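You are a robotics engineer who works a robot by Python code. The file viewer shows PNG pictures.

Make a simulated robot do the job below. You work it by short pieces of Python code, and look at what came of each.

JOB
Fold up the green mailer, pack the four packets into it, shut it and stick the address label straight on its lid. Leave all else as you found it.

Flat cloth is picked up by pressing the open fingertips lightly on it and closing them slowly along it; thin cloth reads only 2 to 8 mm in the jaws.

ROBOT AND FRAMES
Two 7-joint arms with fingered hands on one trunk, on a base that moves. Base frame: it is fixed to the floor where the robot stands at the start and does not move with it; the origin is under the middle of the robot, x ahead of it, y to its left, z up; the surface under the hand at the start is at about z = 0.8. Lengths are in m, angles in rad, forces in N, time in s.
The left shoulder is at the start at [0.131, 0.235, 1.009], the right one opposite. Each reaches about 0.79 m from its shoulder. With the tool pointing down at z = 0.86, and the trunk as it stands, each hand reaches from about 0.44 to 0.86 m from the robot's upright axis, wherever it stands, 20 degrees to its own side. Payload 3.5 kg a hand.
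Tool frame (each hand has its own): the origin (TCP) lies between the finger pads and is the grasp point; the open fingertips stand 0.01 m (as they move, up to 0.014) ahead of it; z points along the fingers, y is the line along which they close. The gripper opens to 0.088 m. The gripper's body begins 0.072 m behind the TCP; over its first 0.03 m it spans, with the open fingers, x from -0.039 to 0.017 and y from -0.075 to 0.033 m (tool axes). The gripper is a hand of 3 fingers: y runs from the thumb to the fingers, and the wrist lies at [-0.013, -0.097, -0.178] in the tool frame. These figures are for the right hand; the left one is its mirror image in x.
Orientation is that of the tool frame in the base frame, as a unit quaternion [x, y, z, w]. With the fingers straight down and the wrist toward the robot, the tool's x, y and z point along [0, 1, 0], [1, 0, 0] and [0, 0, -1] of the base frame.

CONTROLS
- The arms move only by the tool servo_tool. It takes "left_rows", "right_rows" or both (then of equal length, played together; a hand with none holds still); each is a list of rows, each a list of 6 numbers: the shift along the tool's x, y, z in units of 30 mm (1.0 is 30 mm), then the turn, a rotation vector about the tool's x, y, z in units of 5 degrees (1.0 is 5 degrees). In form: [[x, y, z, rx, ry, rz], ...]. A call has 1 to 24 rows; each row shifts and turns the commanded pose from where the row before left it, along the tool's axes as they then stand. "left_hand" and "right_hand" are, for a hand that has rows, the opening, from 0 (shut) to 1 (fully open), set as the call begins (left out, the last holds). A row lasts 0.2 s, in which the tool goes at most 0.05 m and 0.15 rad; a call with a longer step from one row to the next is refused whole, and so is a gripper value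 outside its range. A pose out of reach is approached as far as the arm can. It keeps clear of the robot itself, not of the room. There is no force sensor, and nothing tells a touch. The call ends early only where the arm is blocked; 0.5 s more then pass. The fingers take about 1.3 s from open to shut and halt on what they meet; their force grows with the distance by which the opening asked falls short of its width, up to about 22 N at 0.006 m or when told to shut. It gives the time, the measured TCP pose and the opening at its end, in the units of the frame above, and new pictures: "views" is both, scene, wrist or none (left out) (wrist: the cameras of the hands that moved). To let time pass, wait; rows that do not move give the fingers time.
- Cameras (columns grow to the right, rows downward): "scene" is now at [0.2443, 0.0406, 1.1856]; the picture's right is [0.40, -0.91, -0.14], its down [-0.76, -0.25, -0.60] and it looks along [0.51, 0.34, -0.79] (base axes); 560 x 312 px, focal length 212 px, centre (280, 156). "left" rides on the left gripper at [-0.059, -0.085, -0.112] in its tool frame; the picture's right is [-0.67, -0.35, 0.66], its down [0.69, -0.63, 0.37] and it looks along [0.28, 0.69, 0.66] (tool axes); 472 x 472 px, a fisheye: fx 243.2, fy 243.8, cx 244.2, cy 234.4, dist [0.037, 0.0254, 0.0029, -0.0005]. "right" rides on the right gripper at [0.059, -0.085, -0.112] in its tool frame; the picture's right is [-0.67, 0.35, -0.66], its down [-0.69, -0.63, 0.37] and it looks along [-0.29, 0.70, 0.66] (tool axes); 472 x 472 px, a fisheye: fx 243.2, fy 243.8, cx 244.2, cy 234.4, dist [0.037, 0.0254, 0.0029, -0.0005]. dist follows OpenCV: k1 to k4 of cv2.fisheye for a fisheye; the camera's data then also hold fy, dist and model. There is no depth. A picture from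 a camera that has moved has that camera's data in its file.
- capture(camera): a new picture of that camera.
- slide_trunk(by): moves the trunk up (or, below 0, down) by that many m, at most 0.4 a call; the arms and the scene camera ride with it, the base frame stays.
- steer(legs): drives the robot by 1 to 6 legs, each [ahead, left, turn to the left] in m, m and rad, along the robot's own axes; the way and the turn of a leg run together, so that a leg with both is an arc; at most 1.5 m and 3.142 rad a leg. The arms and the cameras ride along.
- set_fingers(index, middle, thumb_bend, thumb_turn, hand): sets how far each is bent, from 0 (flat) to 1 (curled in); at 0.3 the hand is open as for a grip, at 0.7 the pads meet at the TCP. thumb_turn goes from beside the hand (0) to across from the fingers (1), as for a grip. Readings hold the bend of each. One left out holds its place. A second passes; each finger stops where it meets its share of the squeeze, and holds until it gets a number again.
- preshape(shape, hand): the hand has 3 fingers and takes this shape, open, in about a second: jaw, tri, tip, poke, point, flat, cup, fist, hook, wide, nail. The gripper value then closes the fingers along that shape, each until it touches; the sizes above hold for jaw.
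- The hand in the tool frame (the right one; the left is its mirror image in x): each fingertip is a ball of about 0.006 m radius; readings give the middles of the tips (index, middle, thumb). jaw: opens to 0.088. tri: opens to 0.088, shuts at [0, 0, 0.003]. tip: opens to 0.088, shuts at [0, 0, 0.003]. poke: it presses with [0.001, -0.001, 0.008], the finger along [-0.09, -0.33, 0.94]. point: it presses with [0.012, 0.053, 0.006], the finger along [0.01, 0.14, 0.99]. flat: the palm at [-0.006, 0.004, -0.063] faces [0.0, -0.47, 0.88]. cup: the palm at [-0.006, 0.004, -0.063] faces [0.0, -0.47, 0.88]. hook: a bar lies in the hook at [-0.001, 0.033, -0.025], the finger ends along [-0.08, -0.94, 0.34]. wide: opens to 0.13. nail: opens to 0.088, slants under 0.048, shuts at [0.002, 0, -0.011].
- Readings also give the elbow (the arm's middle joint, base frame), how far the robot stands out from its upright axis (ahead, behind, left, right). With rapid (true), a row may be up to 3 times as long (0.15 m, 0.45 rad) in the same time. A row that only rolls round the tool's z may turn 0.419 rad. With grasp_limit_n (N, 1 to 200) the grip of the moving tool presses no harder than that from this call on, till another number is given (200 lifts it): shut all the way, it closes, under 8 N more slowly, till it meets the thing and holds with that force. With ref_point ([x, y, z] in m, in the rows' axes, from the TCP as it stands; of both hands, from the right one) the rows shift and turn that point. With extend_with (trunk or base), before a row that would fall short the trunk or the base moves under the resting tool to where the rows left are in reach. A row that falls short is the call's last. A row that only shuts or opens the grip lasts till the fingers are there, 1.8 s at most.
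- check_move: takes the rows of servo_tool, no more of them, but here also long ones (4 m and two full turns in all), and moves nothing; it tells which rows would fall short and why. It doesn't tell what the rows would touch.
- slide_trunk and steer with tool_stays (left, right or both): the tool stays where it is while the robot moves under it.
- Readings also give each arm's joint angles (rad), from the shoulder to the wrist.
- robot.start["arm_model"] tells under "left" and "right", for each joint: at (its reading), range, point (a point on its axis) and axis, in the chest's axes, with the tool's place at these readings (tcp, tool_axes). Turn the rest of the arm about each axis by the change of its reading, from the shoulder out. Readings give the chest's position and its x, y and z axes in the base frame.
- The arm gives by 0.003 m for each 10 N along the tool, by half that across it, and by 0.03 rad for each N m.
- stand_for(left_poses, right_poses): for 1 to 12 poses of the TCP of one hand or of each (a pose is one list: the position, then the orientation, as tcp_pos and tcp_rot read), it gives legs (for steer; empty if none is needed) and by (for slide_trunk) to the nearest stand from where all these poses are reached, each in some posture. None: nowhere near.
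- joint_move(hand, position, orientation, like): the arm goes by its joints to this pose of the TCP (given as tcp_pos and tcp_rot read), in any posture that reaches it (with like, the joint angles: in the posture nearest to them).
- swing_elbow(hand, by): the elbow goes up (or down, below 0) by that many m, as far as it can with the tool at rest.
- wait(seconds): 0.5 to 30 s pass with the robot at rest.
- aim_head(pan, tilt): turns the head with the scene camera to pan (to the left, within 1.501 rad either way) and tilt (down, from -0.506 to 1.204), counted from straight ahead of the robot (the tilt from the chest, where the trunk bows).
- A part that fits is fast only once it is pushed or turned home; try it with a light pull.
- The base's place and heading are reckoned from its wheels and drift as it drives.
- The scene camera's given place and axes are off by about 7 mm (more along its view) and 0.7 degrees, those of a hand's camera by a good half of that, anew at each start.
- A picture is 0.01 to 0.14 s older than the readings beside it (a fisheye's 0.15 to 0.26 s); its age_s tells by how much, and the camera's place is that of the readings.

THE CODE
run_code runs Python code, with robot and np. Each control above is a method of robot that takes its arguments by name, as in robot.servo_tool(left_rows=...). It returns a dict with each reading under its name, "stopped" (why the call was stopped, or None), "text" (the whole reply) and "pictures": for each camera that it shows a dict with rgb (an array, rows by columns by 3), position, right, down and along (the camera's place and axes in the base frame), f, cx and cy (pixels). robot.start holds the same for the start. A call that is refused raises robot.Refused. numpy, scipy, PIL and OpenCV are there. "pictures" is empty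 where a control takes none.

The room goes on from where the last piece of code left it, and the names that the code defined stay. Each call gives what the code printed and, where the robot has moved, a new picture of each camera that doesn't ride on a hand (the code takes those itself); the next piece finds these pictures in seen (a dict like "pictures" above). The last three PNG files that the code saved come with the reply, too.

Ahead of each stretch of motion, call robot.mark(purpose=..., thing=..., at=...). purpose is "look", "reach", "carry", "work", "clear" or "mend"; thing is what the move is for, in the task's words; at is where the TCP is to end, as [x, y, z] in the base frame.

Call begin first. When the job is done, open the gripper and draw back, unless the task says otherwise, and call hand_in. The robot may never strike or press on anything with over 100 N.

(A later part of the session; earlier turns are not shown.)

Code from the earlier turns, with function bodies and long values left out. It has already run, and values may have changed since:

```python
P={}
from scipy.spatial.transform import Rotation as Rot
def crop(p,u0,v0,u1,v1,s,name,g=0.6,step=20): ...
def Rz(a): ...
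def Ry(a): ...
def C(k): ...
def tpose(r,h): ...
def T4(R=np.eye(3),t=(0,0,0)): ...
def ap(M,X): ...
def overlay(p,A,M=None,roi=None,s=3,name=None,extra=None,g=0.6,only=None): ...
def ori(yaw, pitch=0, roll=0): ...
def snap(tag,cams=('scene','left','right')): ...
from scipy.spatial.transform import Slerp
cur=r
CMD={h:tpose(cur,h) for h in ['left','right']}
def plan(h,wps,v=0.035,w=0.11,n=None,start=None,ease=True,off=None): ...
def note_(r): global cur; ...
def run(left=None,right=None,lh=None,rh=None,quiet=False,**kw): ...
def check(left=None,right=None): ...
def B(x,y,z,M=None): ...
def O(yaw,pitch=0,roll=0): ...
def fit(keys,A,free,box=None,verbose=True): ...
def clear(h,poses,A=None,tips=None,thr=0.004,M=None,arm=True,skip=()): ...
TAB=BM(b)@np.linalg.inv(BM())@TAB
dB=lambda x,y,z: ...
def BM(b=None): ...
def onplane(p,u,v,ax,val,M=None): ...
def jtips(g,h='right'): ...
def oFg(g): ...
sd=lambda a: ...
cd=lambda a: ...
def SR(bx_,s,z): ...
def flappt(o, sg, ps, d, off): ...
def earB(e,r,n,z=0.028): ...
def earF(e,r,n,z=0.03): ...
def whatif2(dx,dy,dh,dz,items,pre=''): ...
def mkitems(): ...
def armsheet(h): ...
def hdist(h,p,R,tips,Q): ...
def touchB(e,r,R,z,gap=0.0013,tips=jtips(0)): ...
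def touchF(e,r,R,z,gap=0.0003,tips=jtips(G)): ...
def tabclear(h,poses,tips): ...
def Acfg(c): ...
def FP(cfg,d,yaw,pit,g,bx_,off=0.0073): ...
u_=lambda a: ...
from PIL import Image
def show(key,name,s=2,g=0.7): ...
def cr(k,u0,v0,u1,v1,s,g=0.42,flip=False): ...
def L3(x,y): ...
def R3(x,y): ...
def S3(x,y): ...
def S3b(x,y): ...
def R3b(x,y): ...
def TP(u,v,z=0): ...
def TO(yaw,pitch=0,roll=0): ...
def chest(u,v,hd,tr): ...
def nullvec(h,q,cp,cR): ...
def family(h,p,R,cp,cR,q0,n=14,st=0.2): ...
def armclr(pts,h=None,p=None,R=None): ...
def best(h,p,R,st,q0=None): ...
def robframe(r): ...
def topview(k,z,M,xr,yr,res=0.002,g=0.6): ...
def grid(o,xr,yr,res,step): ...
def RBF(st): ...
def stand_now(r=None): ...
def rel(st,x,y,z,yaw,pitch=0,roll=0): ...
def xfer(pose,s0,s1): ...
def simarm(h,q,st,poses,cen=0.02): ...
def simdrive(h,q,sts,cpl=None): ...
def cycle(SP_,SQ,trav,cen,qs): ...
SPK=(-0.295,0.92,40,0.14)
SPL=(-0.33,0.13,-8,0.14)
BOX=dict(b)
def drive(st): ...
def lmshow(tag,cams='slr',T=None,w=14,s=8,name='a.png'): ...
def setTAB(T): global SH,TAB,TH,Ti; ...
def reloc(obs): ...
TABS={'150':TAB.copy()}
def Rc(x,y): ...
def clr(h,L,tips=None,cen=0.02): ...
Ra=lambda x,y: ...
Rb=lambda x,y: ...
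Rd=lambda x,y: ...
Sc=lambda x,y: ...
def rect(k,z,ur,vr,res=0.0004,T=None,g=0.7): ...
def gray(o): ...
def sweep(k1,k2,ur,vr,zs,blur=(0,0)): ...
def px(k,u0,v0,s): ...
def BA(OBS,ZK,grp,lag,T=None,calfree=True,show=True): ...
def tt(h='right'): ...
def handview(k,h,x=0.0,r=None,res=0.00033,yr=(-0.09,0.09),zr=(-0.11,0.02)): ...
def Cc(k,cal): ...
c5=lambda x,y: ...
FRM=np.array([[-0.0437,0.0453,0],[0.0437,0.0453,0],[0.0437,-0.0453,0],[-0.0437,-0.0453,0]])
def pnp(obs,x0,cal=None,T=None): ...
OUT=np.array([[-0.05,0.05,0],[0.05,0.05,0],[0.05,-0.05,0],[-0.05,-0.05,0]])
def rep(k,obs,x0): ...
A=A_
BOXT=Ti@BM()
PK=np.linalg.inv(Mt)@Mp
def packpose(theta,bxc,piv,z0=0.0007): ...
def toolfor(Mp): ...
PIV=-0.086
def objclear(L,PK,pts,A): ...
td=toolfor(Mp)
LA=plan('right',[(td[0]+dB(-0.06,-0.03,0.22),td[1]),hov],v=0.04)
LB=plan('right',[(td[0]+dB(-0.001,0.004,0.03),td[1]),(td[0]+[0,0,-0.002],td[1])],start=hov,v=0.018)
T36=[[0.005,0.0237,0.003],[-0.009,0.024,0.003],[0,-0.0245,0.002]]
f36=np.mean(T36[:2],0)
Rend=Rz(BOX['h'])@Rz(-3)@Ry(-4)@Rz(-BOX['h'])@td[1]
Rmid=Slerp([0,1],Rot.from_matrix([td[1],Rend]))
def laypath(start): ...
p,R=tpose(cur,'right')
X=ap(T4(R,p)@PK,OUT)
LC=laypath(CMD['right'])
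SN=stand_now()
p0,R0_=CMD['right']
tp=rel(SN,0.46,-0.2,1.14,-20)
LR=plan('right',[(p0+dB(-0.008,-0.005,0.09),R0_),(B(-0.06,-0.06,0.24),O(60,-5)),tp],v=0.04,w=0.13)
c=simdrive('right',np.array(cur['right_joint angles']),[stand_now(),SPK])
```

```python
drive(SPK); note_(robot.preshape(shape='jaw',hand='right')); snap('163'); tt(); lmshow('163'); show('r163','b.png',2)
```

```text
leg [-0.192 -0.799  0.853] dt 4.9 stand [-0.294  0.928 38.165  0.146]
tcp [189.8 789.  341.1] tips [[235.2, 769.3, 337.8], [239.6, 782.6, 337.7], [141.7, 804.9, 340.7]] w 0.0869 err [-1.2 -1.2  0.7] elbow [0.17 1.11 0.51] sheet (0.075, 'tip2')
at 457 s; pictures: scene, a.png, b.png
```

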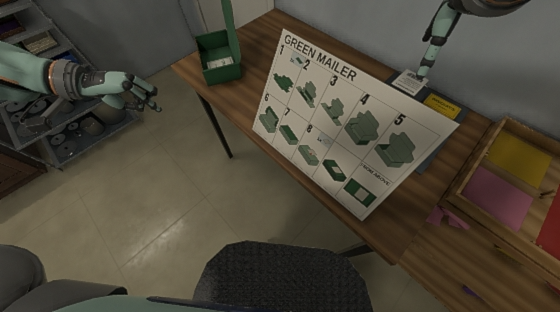

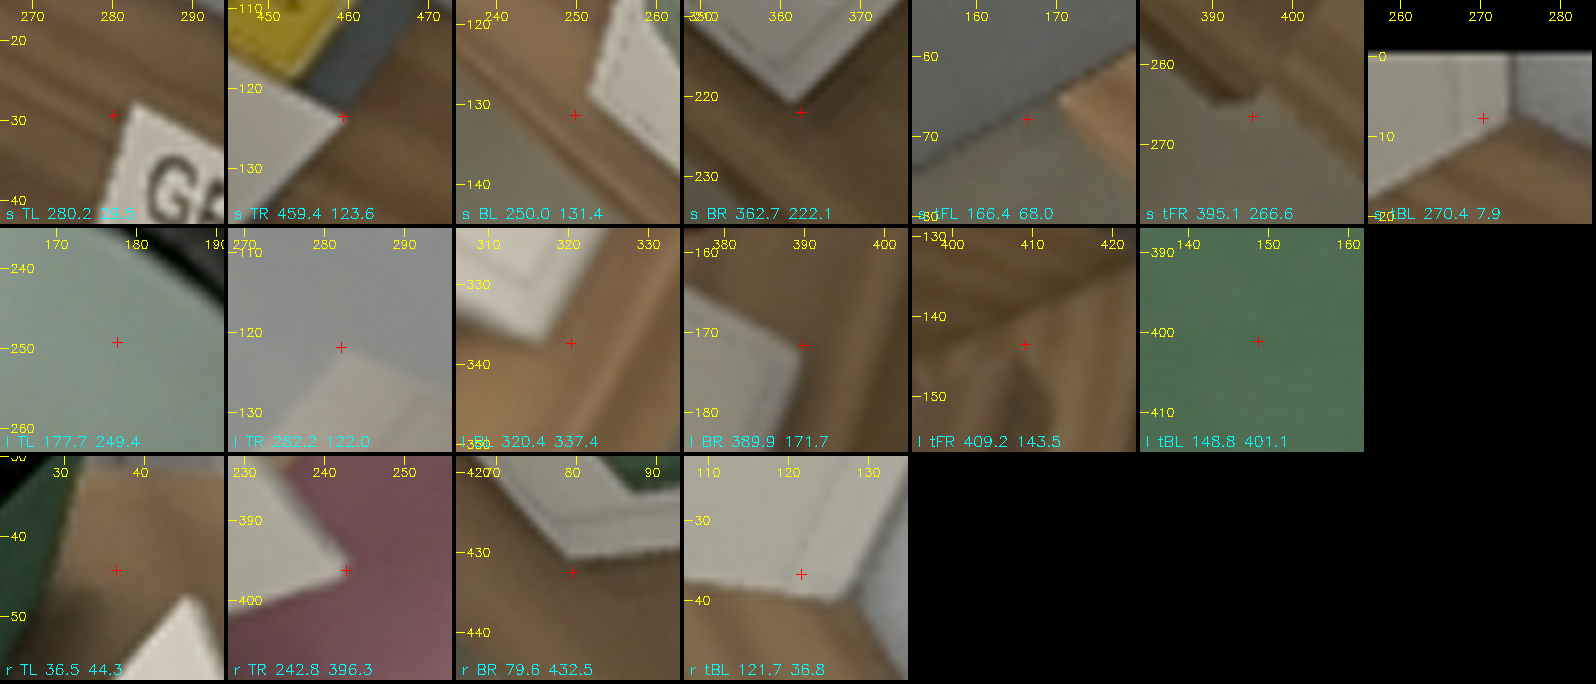

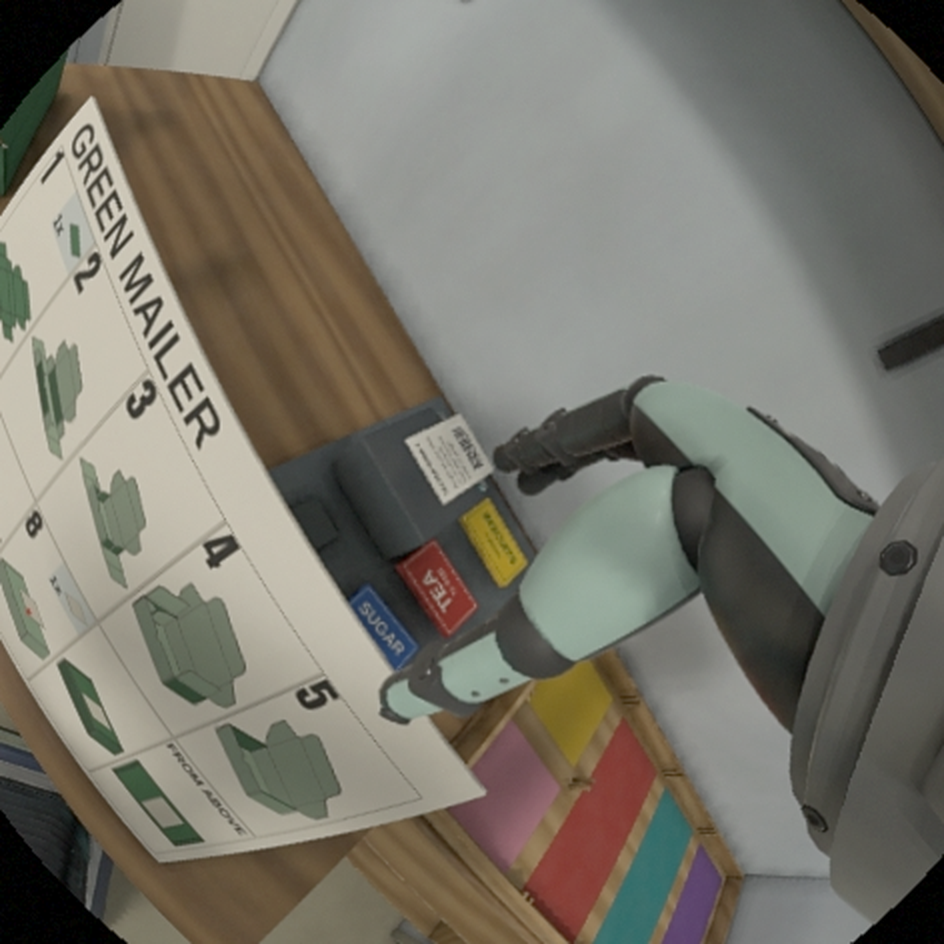

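```python
obs=[('s163','TL',282.7,27.7),('s163','TR',459.7,124),('s163','BL',251.3,128.7),('s163','BR',361.3,220.7),('s163','tFL',170,65.3),('l163','TR',282,121.7),('l163','BL',317,337.3),('l163','BR',389.7,172),('r163','TL',45.5,47),('r163','TR',243.3,396.5),('r163','BR',79.3,431),('r163','tBL',128,39.5)]
setTAB(reloc(obs)); TABS['163']=TAB.copy(); print(np.round(stand_now(),3))
ur=(0.24,0.58); vr=(0.66,0.96)
Image.fromarray(np.hstack([grid(rect(k,0.030,ur,vr,0.0005,g=0.6),ur,(-vr[1],-vr[0]),0.0005,0.02) for k in ('r163','r159')])).save('a.png')
gT=TP(0.399,0.867,0.024)
LR=plan('right',[(TP(0.33,0.85,0.315),TO(8)),(TP(0.41,0.868,0.20),TO(1)),(gT+[0,0,0.065],TO(1))],v=0.035)
clr('right',LR,jtips(0.85,'right')); clr('right',LR+plan('right',[(gT,TO(1))],start=LR[-1]),jtips(0.85,'right'))
```

```text
drift [ 0.0202  0.0026 -1.2625] res [[0.6, 0.2], [0.5, -0.2], [0.4, 0.5], [0.8, 0.7], [0.4, -0.1], [0.3, 0.1], [-0.8, -0.0], [-0.1, 0.3], [-0.2, -2.1], [0.4, 0.3], [-0.5, 0.4], [-0.4, -0.3]]
[-0.294  0.937 39.427  0.146]
right 14 margin 0.39 err 0.0000 {'sheet': (0.062, 'tip2', 1), 'wall': (0.129, 'f1', 9), 'shelf': (0.158, 'fore', 5), 'block': (0.043, 'tip0', 13)} elbow [0.2  1.13 0.37] [ 1.25  1.25 -1.4   1.58  1.24 -1.31  1.92]
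right 18 margin 0.39 err 0.0000 {'sheet': (0.062, 'tip2', 1), 'wall': (0.129, 'f1', 9), 'shelf': (0.158, 'fore', 5), 'block': (0.035, 'tbase', 17)} elbow [0.2  1.12 0.32] [ 1.1   1.15 -1.34  1.47  1.09 -1.23  1.93]
at 457 s; pictures: a.png
```

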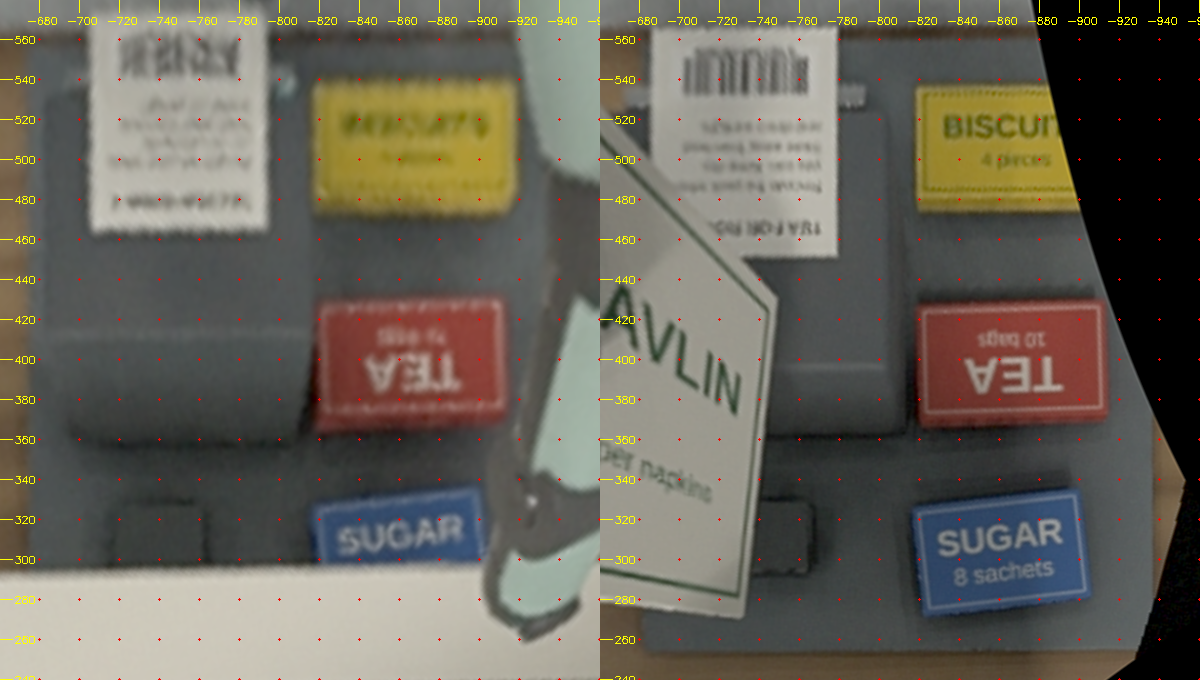

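```python
gT=TP(0.4005,0.8665,0.026)
LR=plan('right',[(TP(0.33,0.85,0.315),TO(8)),(TP(0.41,0.868,0.20),TO(1)),(gT+[0,0,0.045],TO(1))],v=0.035)
run(right=LR+[LR[-1]]*2,rh=0.86,quiet=True); tt()
snap('164'); TABS['164']=TAB.copy(); show('r164','a.png',2)
ur=(0.26,0.58); vr=(0.70,0.96)
Image.fromarray(grid(rect('r164',0.030,ur,vr,0.0004,g=0.6),ur,(-vr[1],-vr[0]),0.0004,0.02)).save('b.png')
```

```text
tcp [400.4 865.2  70.3] tips [[443.8, 859.9, 67.6], [444.9, 873.7, 66.8], [355.2, 866.2, 67.6]] w 0.0775 err [-0.1 -1.3 -0.7] elbow [0.2  1.13 0.37] sheet (0.065, 'fore')
at 461 s; pictures: scene, a.png, b.png
```

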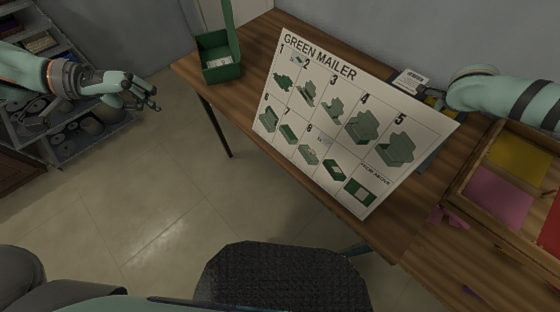

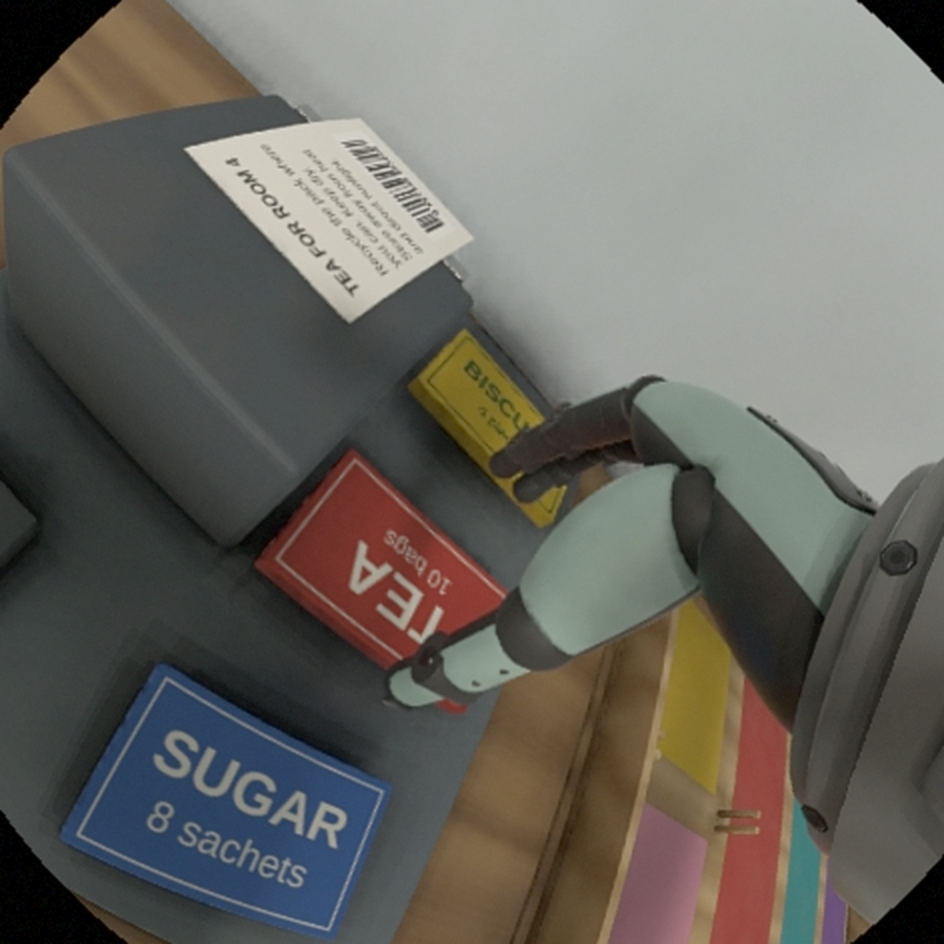

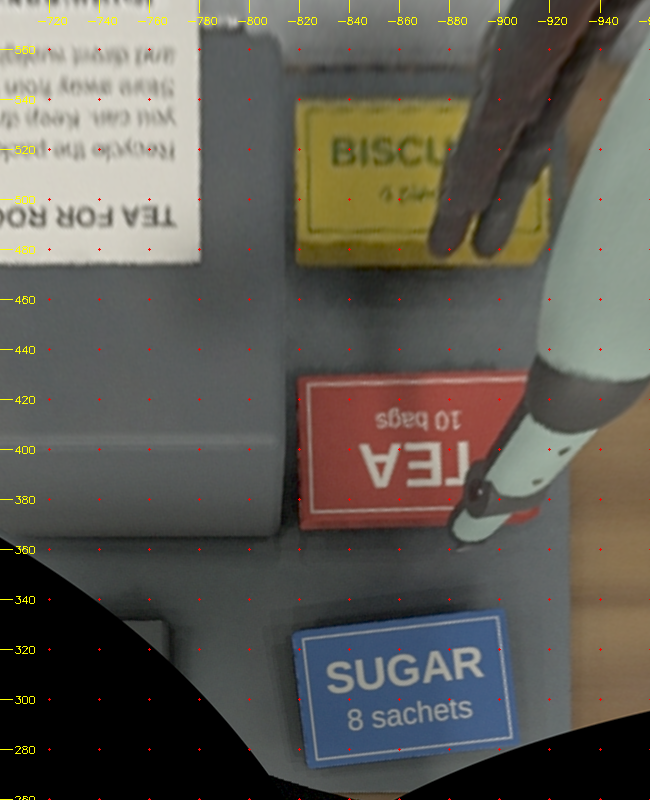

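```python
gT=TP(0.4015,0.867,0.0272)
LR=plan('right',[(gT,TO(1.2))],v=0.014)
run(right=LR,quiet=True)
run(right=[LR[-1]],rh=0.0,grasp_limit_n=10,quiet=True); tt()
snap('165'); TABS['165']=TAB.copy()
if 0.05<cur['right_gripper_width']<0.064:
    robot.mark(purpose='carry',thing='TEA packet',at=B(0.005,0.055,0.008).tolist())
    LR=plan('right',[(gT+[0,0,0.03],TO(1.2)),(TP(0.408,0.870,0.12),TO(1.2))],v=0.02)
    run(right=LR+[LR[-1]],quiet=True); tt(); snap('166'); TABS['166']=TAB.copy(); show('r166','b.png',2)
show('r165','a.png',2)
```

```text
tcp [402.4 867.2  25. ] tips [[433.3, 862.5, 22.2], [435.1, 876.2, 21.9], [367.5, 867.3, 22.5]] w 0.0557 err [ 0.9  0.2 -2.2] elbow [0.2  1.12 0.34] sheet (0.07, 'fore')
tcp [408.  871.  119.5] tips [[438.9, 866.3, 116.8], [438.9, 879.1, 116.5], [372.9, 870.7, 116.1]] w 0.0537 err [-0.   1.  -0.5] elbow [0.2  1.14 0.39] sheet (0.079, 'fore')
at 465 s; pictures: scene, b.png, a.png
```

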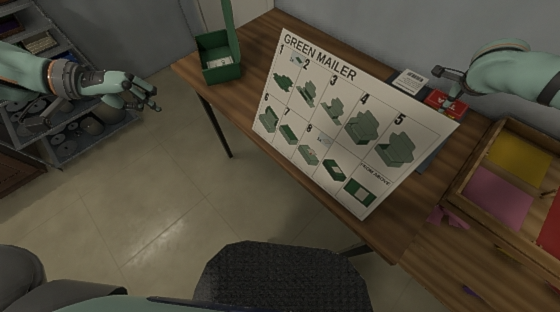

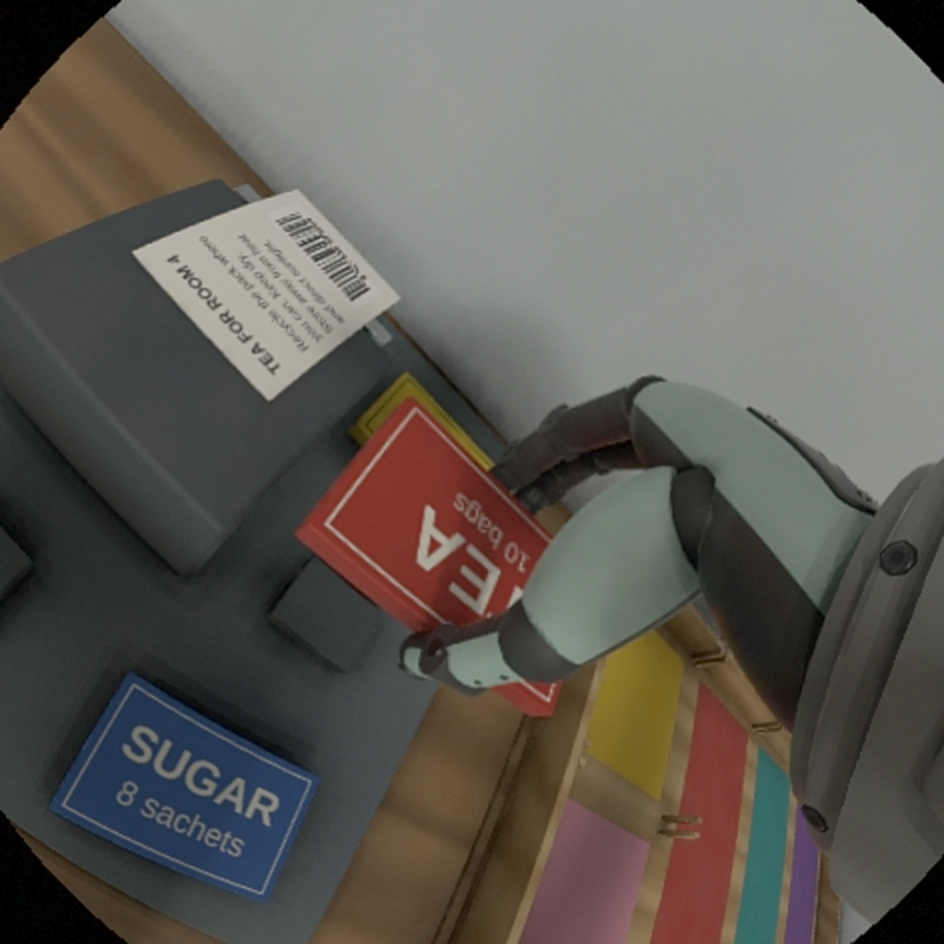

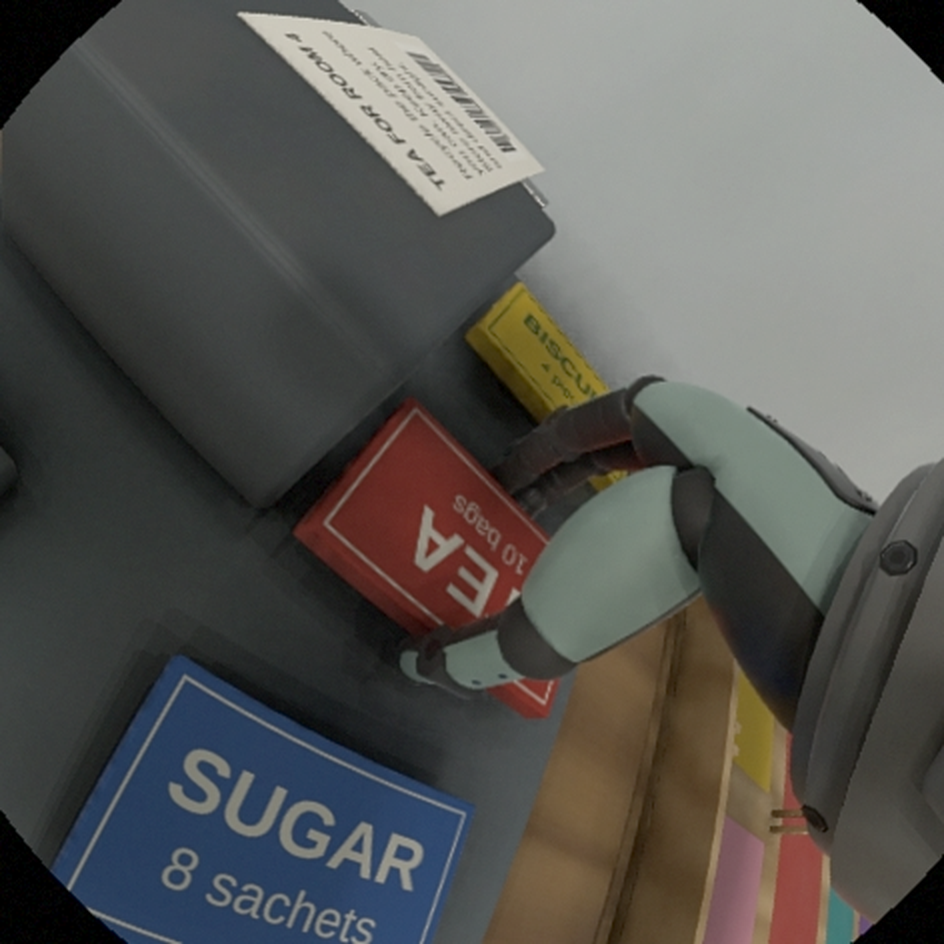

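```python
def togo(via,yaw,z=1.15,st=None):
    SN=stand_now(); tp=rel(SN,0.46,-0.2,z,yaw)
    LR=plan('right',via+[tp],v=0.038,w=0.12); clr('right',LR); run(right=LR,quiet=True); tt()
    c=simdrive('right',np.array(cur['right_joint angles']),[stand_now(),st]); print(c); return c[0][0]
def atbox(tag):
    note_(robot.wait(seconds=0.5)); snap(tag)
    Mb=TAB@BOXT; BOX.update(x=Mb[0,3],y=Mb[1,3],h=np.degrees(np.arctan2(Mb[1,0],Mb[0,0]))); print('pred',round(BOX['x'],4),round(BOX['y'],4),round(BOX['h'],1))
    b,_=fit(['s'+tag,'l'+tag,'r'+tag],A,['x','y','h'],box=BOX); BOX.update(x=b['x'],y=b['y'],h=b['h']); setTAB(BM()@np.linalg.inv(BOXT)); TABS[tag]=TAB.copy()
if togo([(TP(0.40,0.865,0.24),TO(5)),(TP(0.33,0.84,0.335),TO(25))],15,st=SPL)>0.07:
    drive(SPL); atbox('167'); tt(); overlay(C('r167'),A,s=2,name='a.png')
```

```text
right 13 margin 0.37 err 0.0000 {'sheet': (0.072, 'tip2', 11), 'wall': (0.136, 'f1', 0), 'shelf': (0.136, 'fore', 6), 'block': (0.065, 'tip0', 0)} elbow [0.18 1.17 0.48] [ 1.7   1.49 -1.11  2.14  1.96 -1.51  1.31]
tcp [188.5 798.8 349.7] tips [[201.5, 772.0, 346.4], [213.4, 778.8, 346.7], [168.9, 827.7, 346.9]] w 0.0535 err [ 0.1 -0.7 -0.3] elbow [0.17 1.17 0.49] sheet (0.073, 'tip2')
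((0.098, [-0.35, 0.78, 29.94, 0.14]), [-0.397, 0.537, 15.714, 0.143])
leg [ 0.189  0.81  -0.828] dt 5.0 stand [-0.348  0.132 -4.69   0.143]
pred 0.3654 0.4342 -15.7
{'x': 0.3675, 'y': 0.43, 'h': -14.7} sens [3.22 2.94 5.7 ]
tcp [ 82.7 370.3 350.6] tips [[112.2, 361.2, 347.2], [115.0, 374.1, 346.2], [47.2, 375.0, 347.5]] w 0.0534 err [0.1 0.3 0. ] elbow [-0.19  0.62  0.49] sheet (0.137, 'tip1')
at 474 s; pictures: scene, a.png
```

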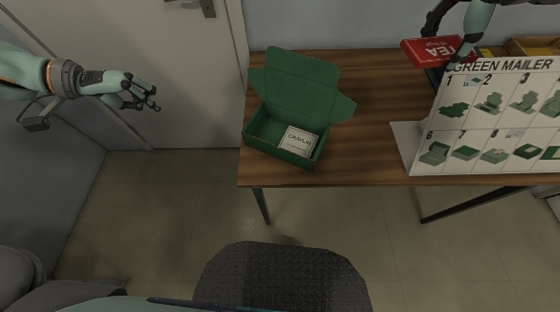

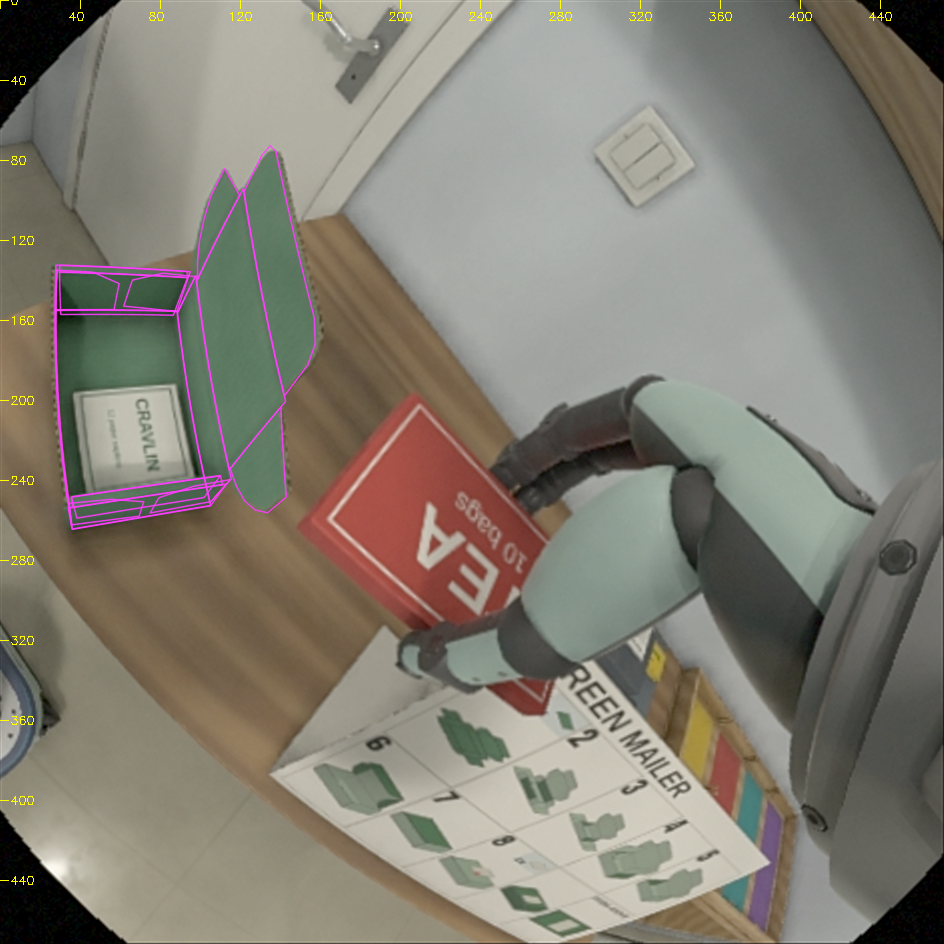

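```python
def inhand(obs,x0=(0,0,0.005,0,0,0)):
    p,R=tpose(cur,'right'); Mp=pnp(obs,list(x0),T=T4(R@np.linalg.inv(ori(0)),p)); return np.linalg.inv(T4(R,p))@Mp
TF=np.array([[-0.025,0.0445,0],[0.025,0.0445,0],[0.025,-0.0445,0],[-0.025,-0.0445,0]])
PKt=inhand([(TF[0],('r167',164,259.3)),(TF[1],('r167',209,202.3)),(TF[3],('r167',274,351))])
def placeL(pl,R):
    L1=plan('right',[(pl+dB(-0.05,-0.03,0.22),R),(pl+dB(-0.004,0,0.09),R),(pl+dB(0,0,0.03),R)],v=0.038)
    return L1+plan('right',[(pl,R)],start=L1[-1],v=0.011,ease=False)
pl=B(0.003,-0.033,0.0195); LR=placeL(pl,O(90))
gx,gy=np.linspace(-0.029,0.029,4),np.linspace(-0.048,0.048,6); SPT=np.array([(a,b_,z) for a in gx for b_ in gy for z in (0,-0.01)])
clear('right',LR,A,thr=0.02); clr('right',LR); print(objclear(LR,PKt,SPT,A))
```

```text
[-1.4  0.1  5.6  1.1 -0.5  0.6] res [-0. -0. -0.  0.  0. -0.]
right n 19 joint margin 0.34 ikerr 0.0000 {'flap/wr': (np.float64(16.0), 15), 'lid/wr': (np.float64(13.8), 18), 'wR/wr': (np.float64(13.9), 18), 'base/tip1': (np.float64(8.9), 18), 'base/tip2': (np.float64(9.5), 18), 'wR/fore': (np.float64(15.5), 18), 'table/tip0': (np.float64(12.0), 18), 'table/tip1': (np.float64(10.9), 18), 'table/tip2': (np.float64(11.5), 18), 'base/tip0': (np.float64(10.0), 18)}
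right 19 margin 0.34 err 0.0000 {'sheet': (0.081, 'elbow', 18), 'wall': (0.425, 'f1', 14), 'shelf': (0.347, 'palm', 0), 'block': (0.415, 'elbow', 18)} elbow [-0.07  0.49  0.24] [ 1.1   0.62 -1.17  1.55  1.49 -0.95  0.1 ]
(0.0144, 'B', 18)
at 474 s; pictures: none, as the robot has not moved
```

```python
run(right=LR)
robot.mark(purpose='clear',thing='TEA packet',at=(pl+[0,0,0.1]).tolist())
run(right=[LR[-1]],rh=0.8); snap('168'); TABS['168']=TAB.copy(); show('r168','a.png',2)
```

```text
right tcp(box) [  4.1 -35.   20.1] err mm [ 1.1 -2.   0.6] deg [-0.1 -0.  -0.1] w 0.0534 bend [0.48, 0.47, 0.44, 0.99] 
   tips(box) [[-0.2, -4.9, 18.1], [13.0, -3.7, 15.6], [3.0, -70.2, 17.2]]
right tcp(box) [  3.4 -34.9  19.8] err mm [ 0.4 -1.9  0.3] deg [-0.1  0.1 -0.1] w 0.0743 bend [0.38, 0.33, 0.37, 0.98] 
   tips(box) [[-1.2, 6.0, 16.7], [13.4, 12.3, 16.4], [3.4, -77.2, 17.8]]
at 479 s; pictures: scene, a.png
```

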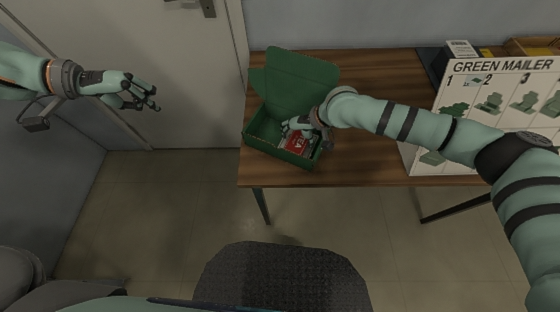

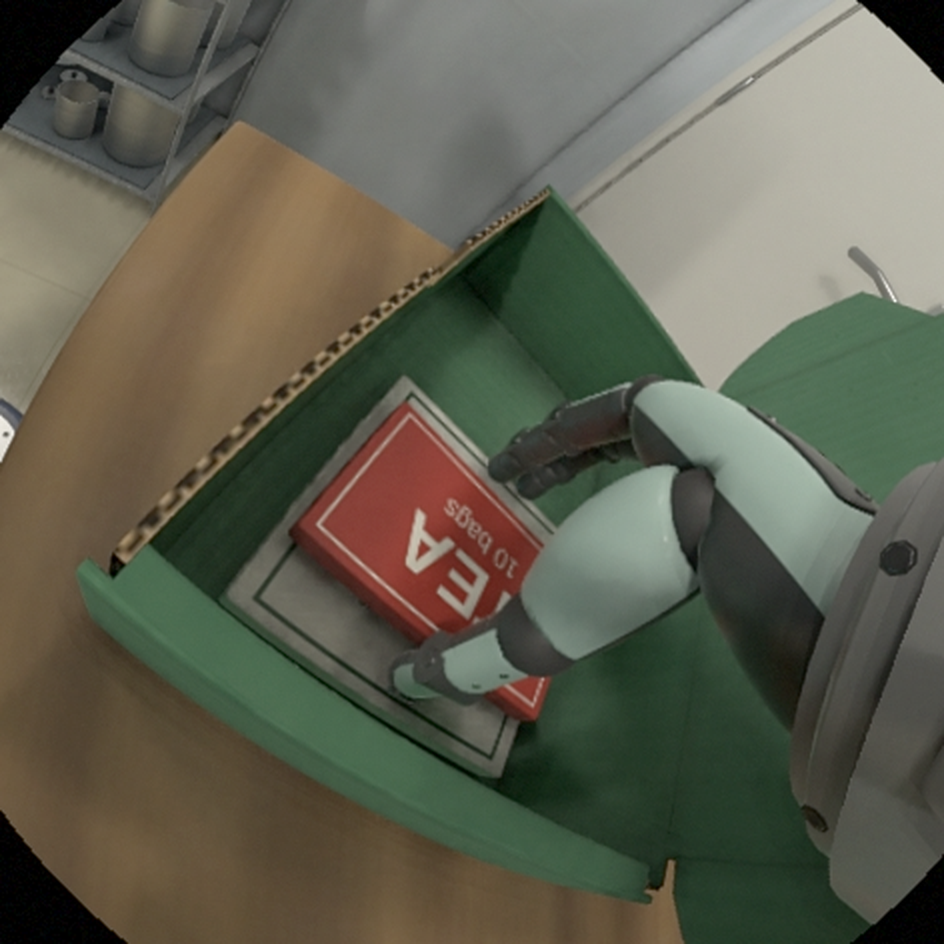

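```python
robot.mark(purpose='reach',thing='BISCUITS packet',at=TP(0.51,0.869,0.026).tolist())
p0,R0_=CMD['right']
via=[(p0+dB(-0.005,0,0.085),R0_),(B(-0.06,-0.07,0.24),O(60))]
clear('right',plan('right',via+[rel(stand_now(),0.46,-0.2,1.145,-20)],v=0.038,w=0.12),A,thr=0.015)
if togo(via,-20,z=1.145,st=SPK)>0.07:
    drive(SPK); note_(robot.wait(seconds=0.5)); snap('169'); tt(); lmshow('169')
```

```text
right n 17 joint margin 0.26 ikerr 0.0000 {'lid/wr': (np.float64(15.0), 0)}
right 17 margin 0.26 err 0.0000 {'sheet': (0.085, 'elbow', 0), 'wall': (0.422, 'f1', 0), 'shelf': (0.344, 'palm', 16), 'block': (0.415, 'elbow', 0)} elbow [-0.15  0.58  0.52] [ 2.07  1.33 -1.49  2.14  2.   -1.84  2.17]
tcp [ 87.8 363.9 345.3] tips [[126.7, 377.3, 342.1], [120.5, 390.1, 342.2], [49.8, 345.9, 343.3]] w 0.0686 err [-1.2  0.4  0.3] elbow [-0.15  0.58  0.52] sheet (0.121, 'tip1')
((0.084, [-0.36, 0.77, 30.86, 0.14]), [-0.403, 0.525, 17.159, 0.142])
leg [-0.19  -0.802  0.797] dt 4.9 stand [-0.307  0.908 38.435  0.143]
tcp [179.7 782.9 344.9] tips [[216.8, 765.2, 341.8], [221.3, 778.6, 341.9], [140.0, 796.6, 342.8]] w 0.0686 err [-0.4 -0.5  0.1] elbow [0.16 1.11 0.52] sheet (0.077, 'tip0')
at 489 s; pictures: scene, a.png
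```

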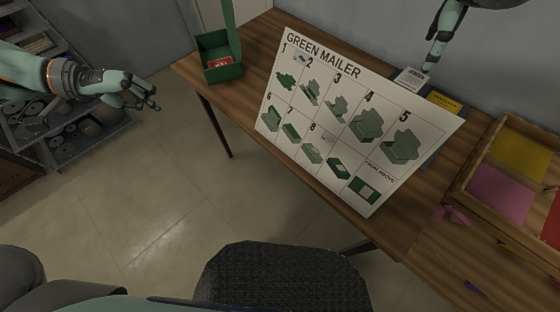

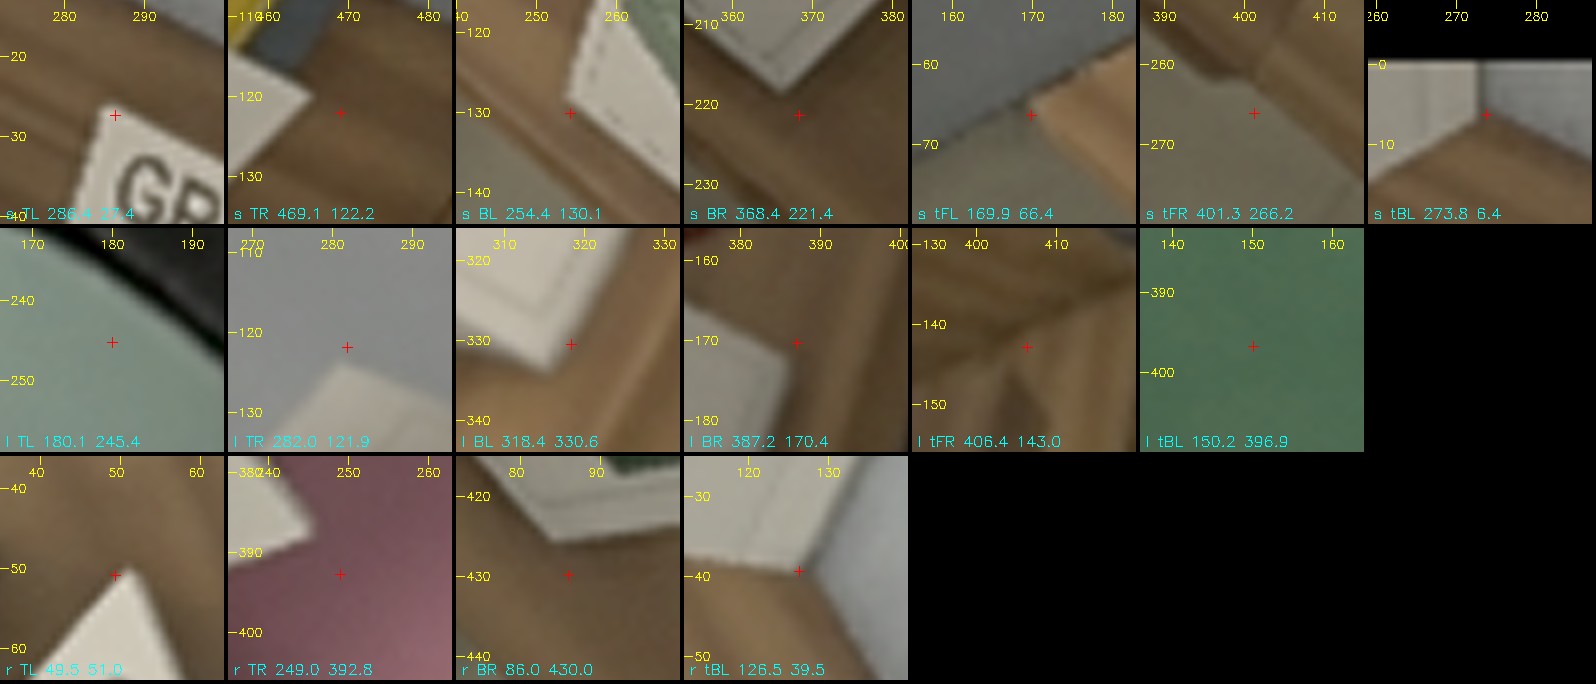

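```python
obs=[('s169','TL',284.7,26),('s169','TR',465.7,120),('s169','BL',253.5,128.3),('s169','BR',366,219),('s169','tFL',169.5,65),('l169','TR',281,123.3),('l169','BL',316,334),('l169','BR',386.2,173),('r169','TL',51.3,49.3),('r169','TR',245.7,388),('r169','BR',84.2,425.8),('r169','tBL',127.5,39.5)]
setTAB(reloc(obs)); TABS['169']=TAB.copy(); print(np.round(stand_now(),3))
gB=TP(0.511,0.8695,0.0272)
LR=plan('right',[(TP(0.35,0.85,0.31),TO(8)),(TP(0.47,0.872,0.19),TO(1)),(gB+[0,0,0.045],TO(0.5))],v=0.035)
clr('right',LR+plan('right',[(gB,TO(0.5))],start=LR[-1]),jtips(0.85,'right')); check(right=LR+plan('right',[(gB,TO(0.5))],start=LR[-1]))
```

```text
drift [ 0.0053  0.0071 -0.2751] res [[0.7, -0.1], [-0.1, -0.1], [0.1, 0.1], [0.3, 0.2], [0.6, -0.0], [-0.3, -0.0], [-0.6, -0.3], [0.1, -0.7], [-0.4, -1.4], [0.6, -0.0], [-0.5, 0.7], [-0.2, -0.5]]
[-0.308  0.916 38.71   0.143]
right 19 margin 0.39 err 0.0000 {'sheet': (0.066, 'tip2', 1), 'wall': (0.028, 'f1', 15), 'shelf': (0.147, 'fore', 6), 'block': (0.036, 'cam', 18)} elbow [0.18 1.03 0.29] [ 1.2   0.84 -1.26  0.6   1.31 -0.92  1.18]
right every row is in reach
right fingertips at the last pose, as now bent (base frame): [[0.906, -0.196, 0.824], [0.909, -0.211, 0.824], [0.825, -0.217, 0.825]]
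at 489 s; pictures: scene
```

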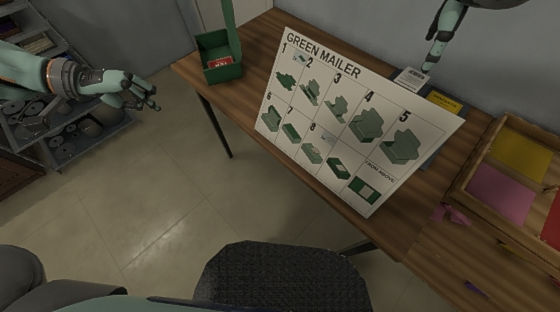

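```python
run(right=LR+[LR[-1]]*2,rh=0.86,quiet=True); tt()
snap('170'); TABS['170']=TAB.copy(); show('r170','a.png',2)
ur=(0.36,0.6); vr=(0.72,0.96)
Image.fromarray(grid(rect('r170',0.030,ur,vr,0.0003,g=0.6),ur,(-vr[1],-vr[0]),0.0003,0.02)).save('b.png')
```

```text
tcp [510.3 870.7  70.8] tips [[554.5, 866.4, 67.3], [553.6, 880.3, 67.2], [465.3, 871.0, 69.4]] w 0.0739 err [-0.7  1.2 -1.4] elbow [0.2  1.05 0.33] sheet (0.097, 'elbow')
at 492 s; pictures: scene, a.png, b.png
```

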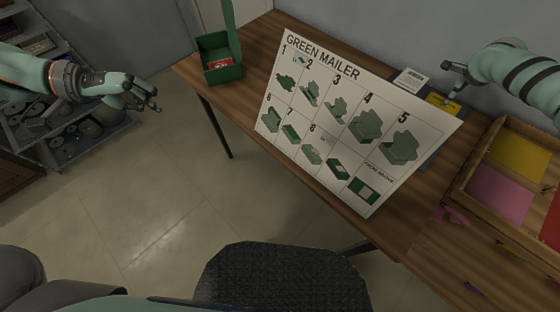

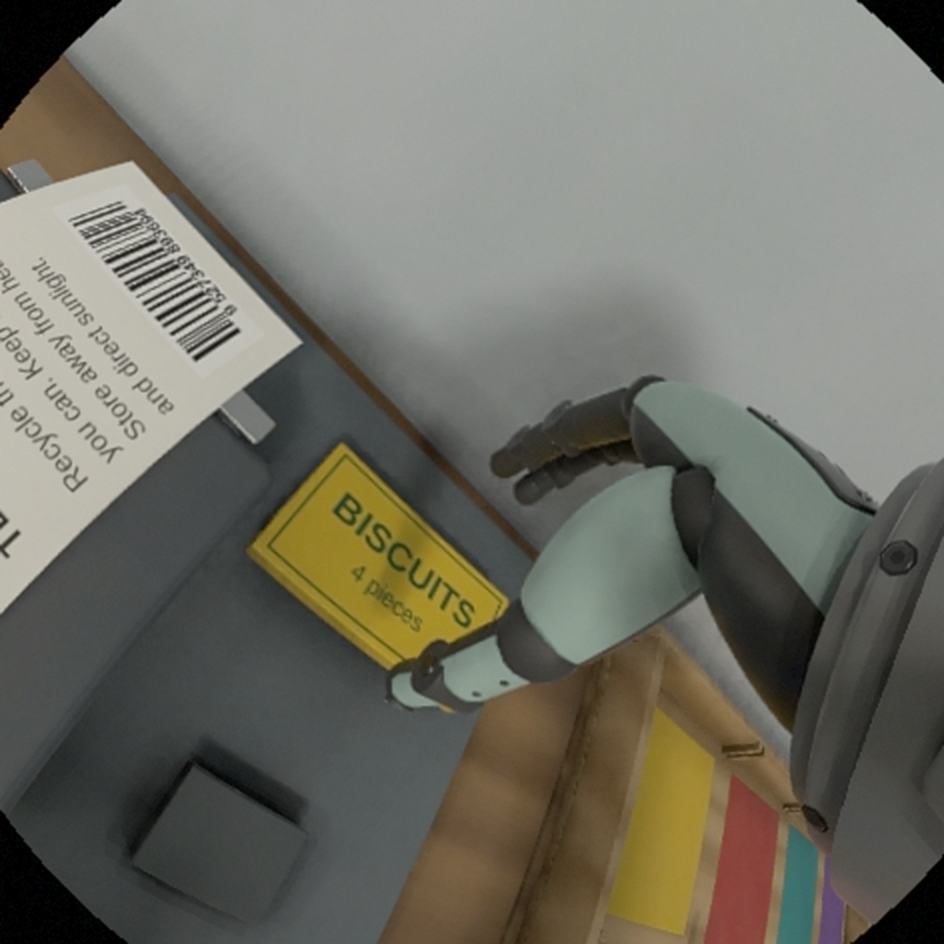

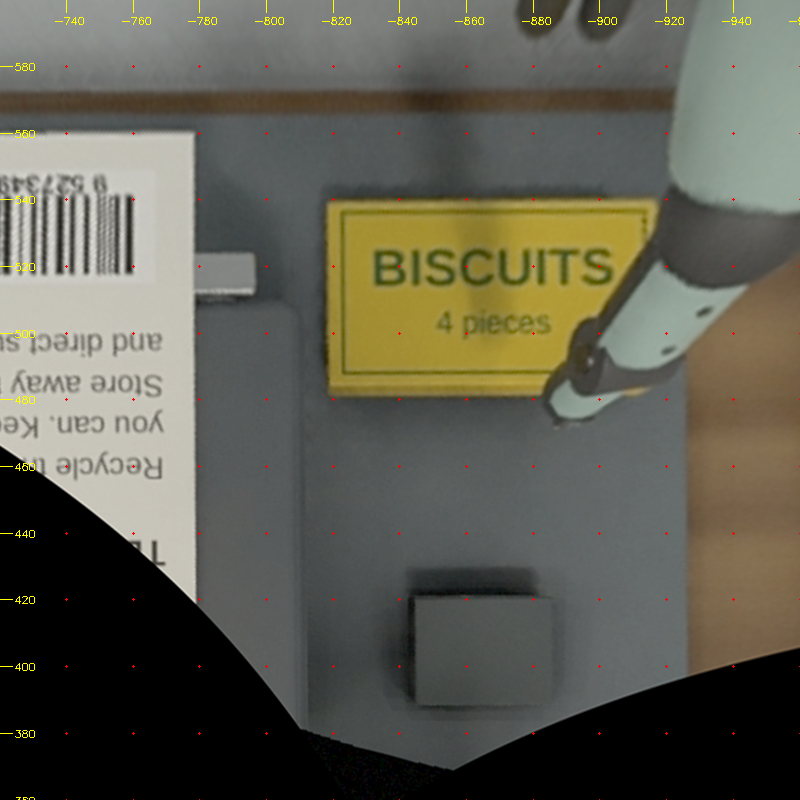

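```python
gB=TP(0.513,0.867,0.0285)
LR=plan('right',[(gB,TO(0.2))],v=0.014)
run(right=LR,quiet=True)
run(right=[LR[-1]],rh=0.0,grasp_limit_n=10,quiet=True); tt()
snap('171'); TABS['171']=TAB.copy()
if 0.048<cur['right_gripper_width']<0.064:
    robot.mark(purpose='carry',thing='BISCUITS packet',at=B(0.004,-0.033,0.027).tolist())
    LR=plan('right',[(gB+[0,0,0.03],TO(0.2)),(TP(0.495,0.875,0.13),TO(1))],v=0.02)
    run(right=LR+[LR[-1]]*2,quiet=True); tt(); snap('172'); TABS['172']=TAB.copy(); show('r172','b.png',2)
show('r171','a.png',2)
```

```text
tcp [514.1 867.7  28.1] tips [[547.0, 862.9, 24.8], [547.0, 876.4, 23.9], [482.1, 868.1, 26.5]] w 0.0514 err [ 1.1  0.7 -0.4] elbow [0.19 1.03 0.31] sheet (0.071, 'elbow')
tcp [496.8 873.6 130.4] tips [[528.3, 868.2, 127.1], [529.0, 882.8, 127.8], [464.5, 873.4, 127.7]] w 0.0505 err [ 1.8 -1.4  0.4] elbow [0.2  1.08 0.37] sheet (0.129, 'fore')
at 497 s; pictures: scene, b.png, a.png
```

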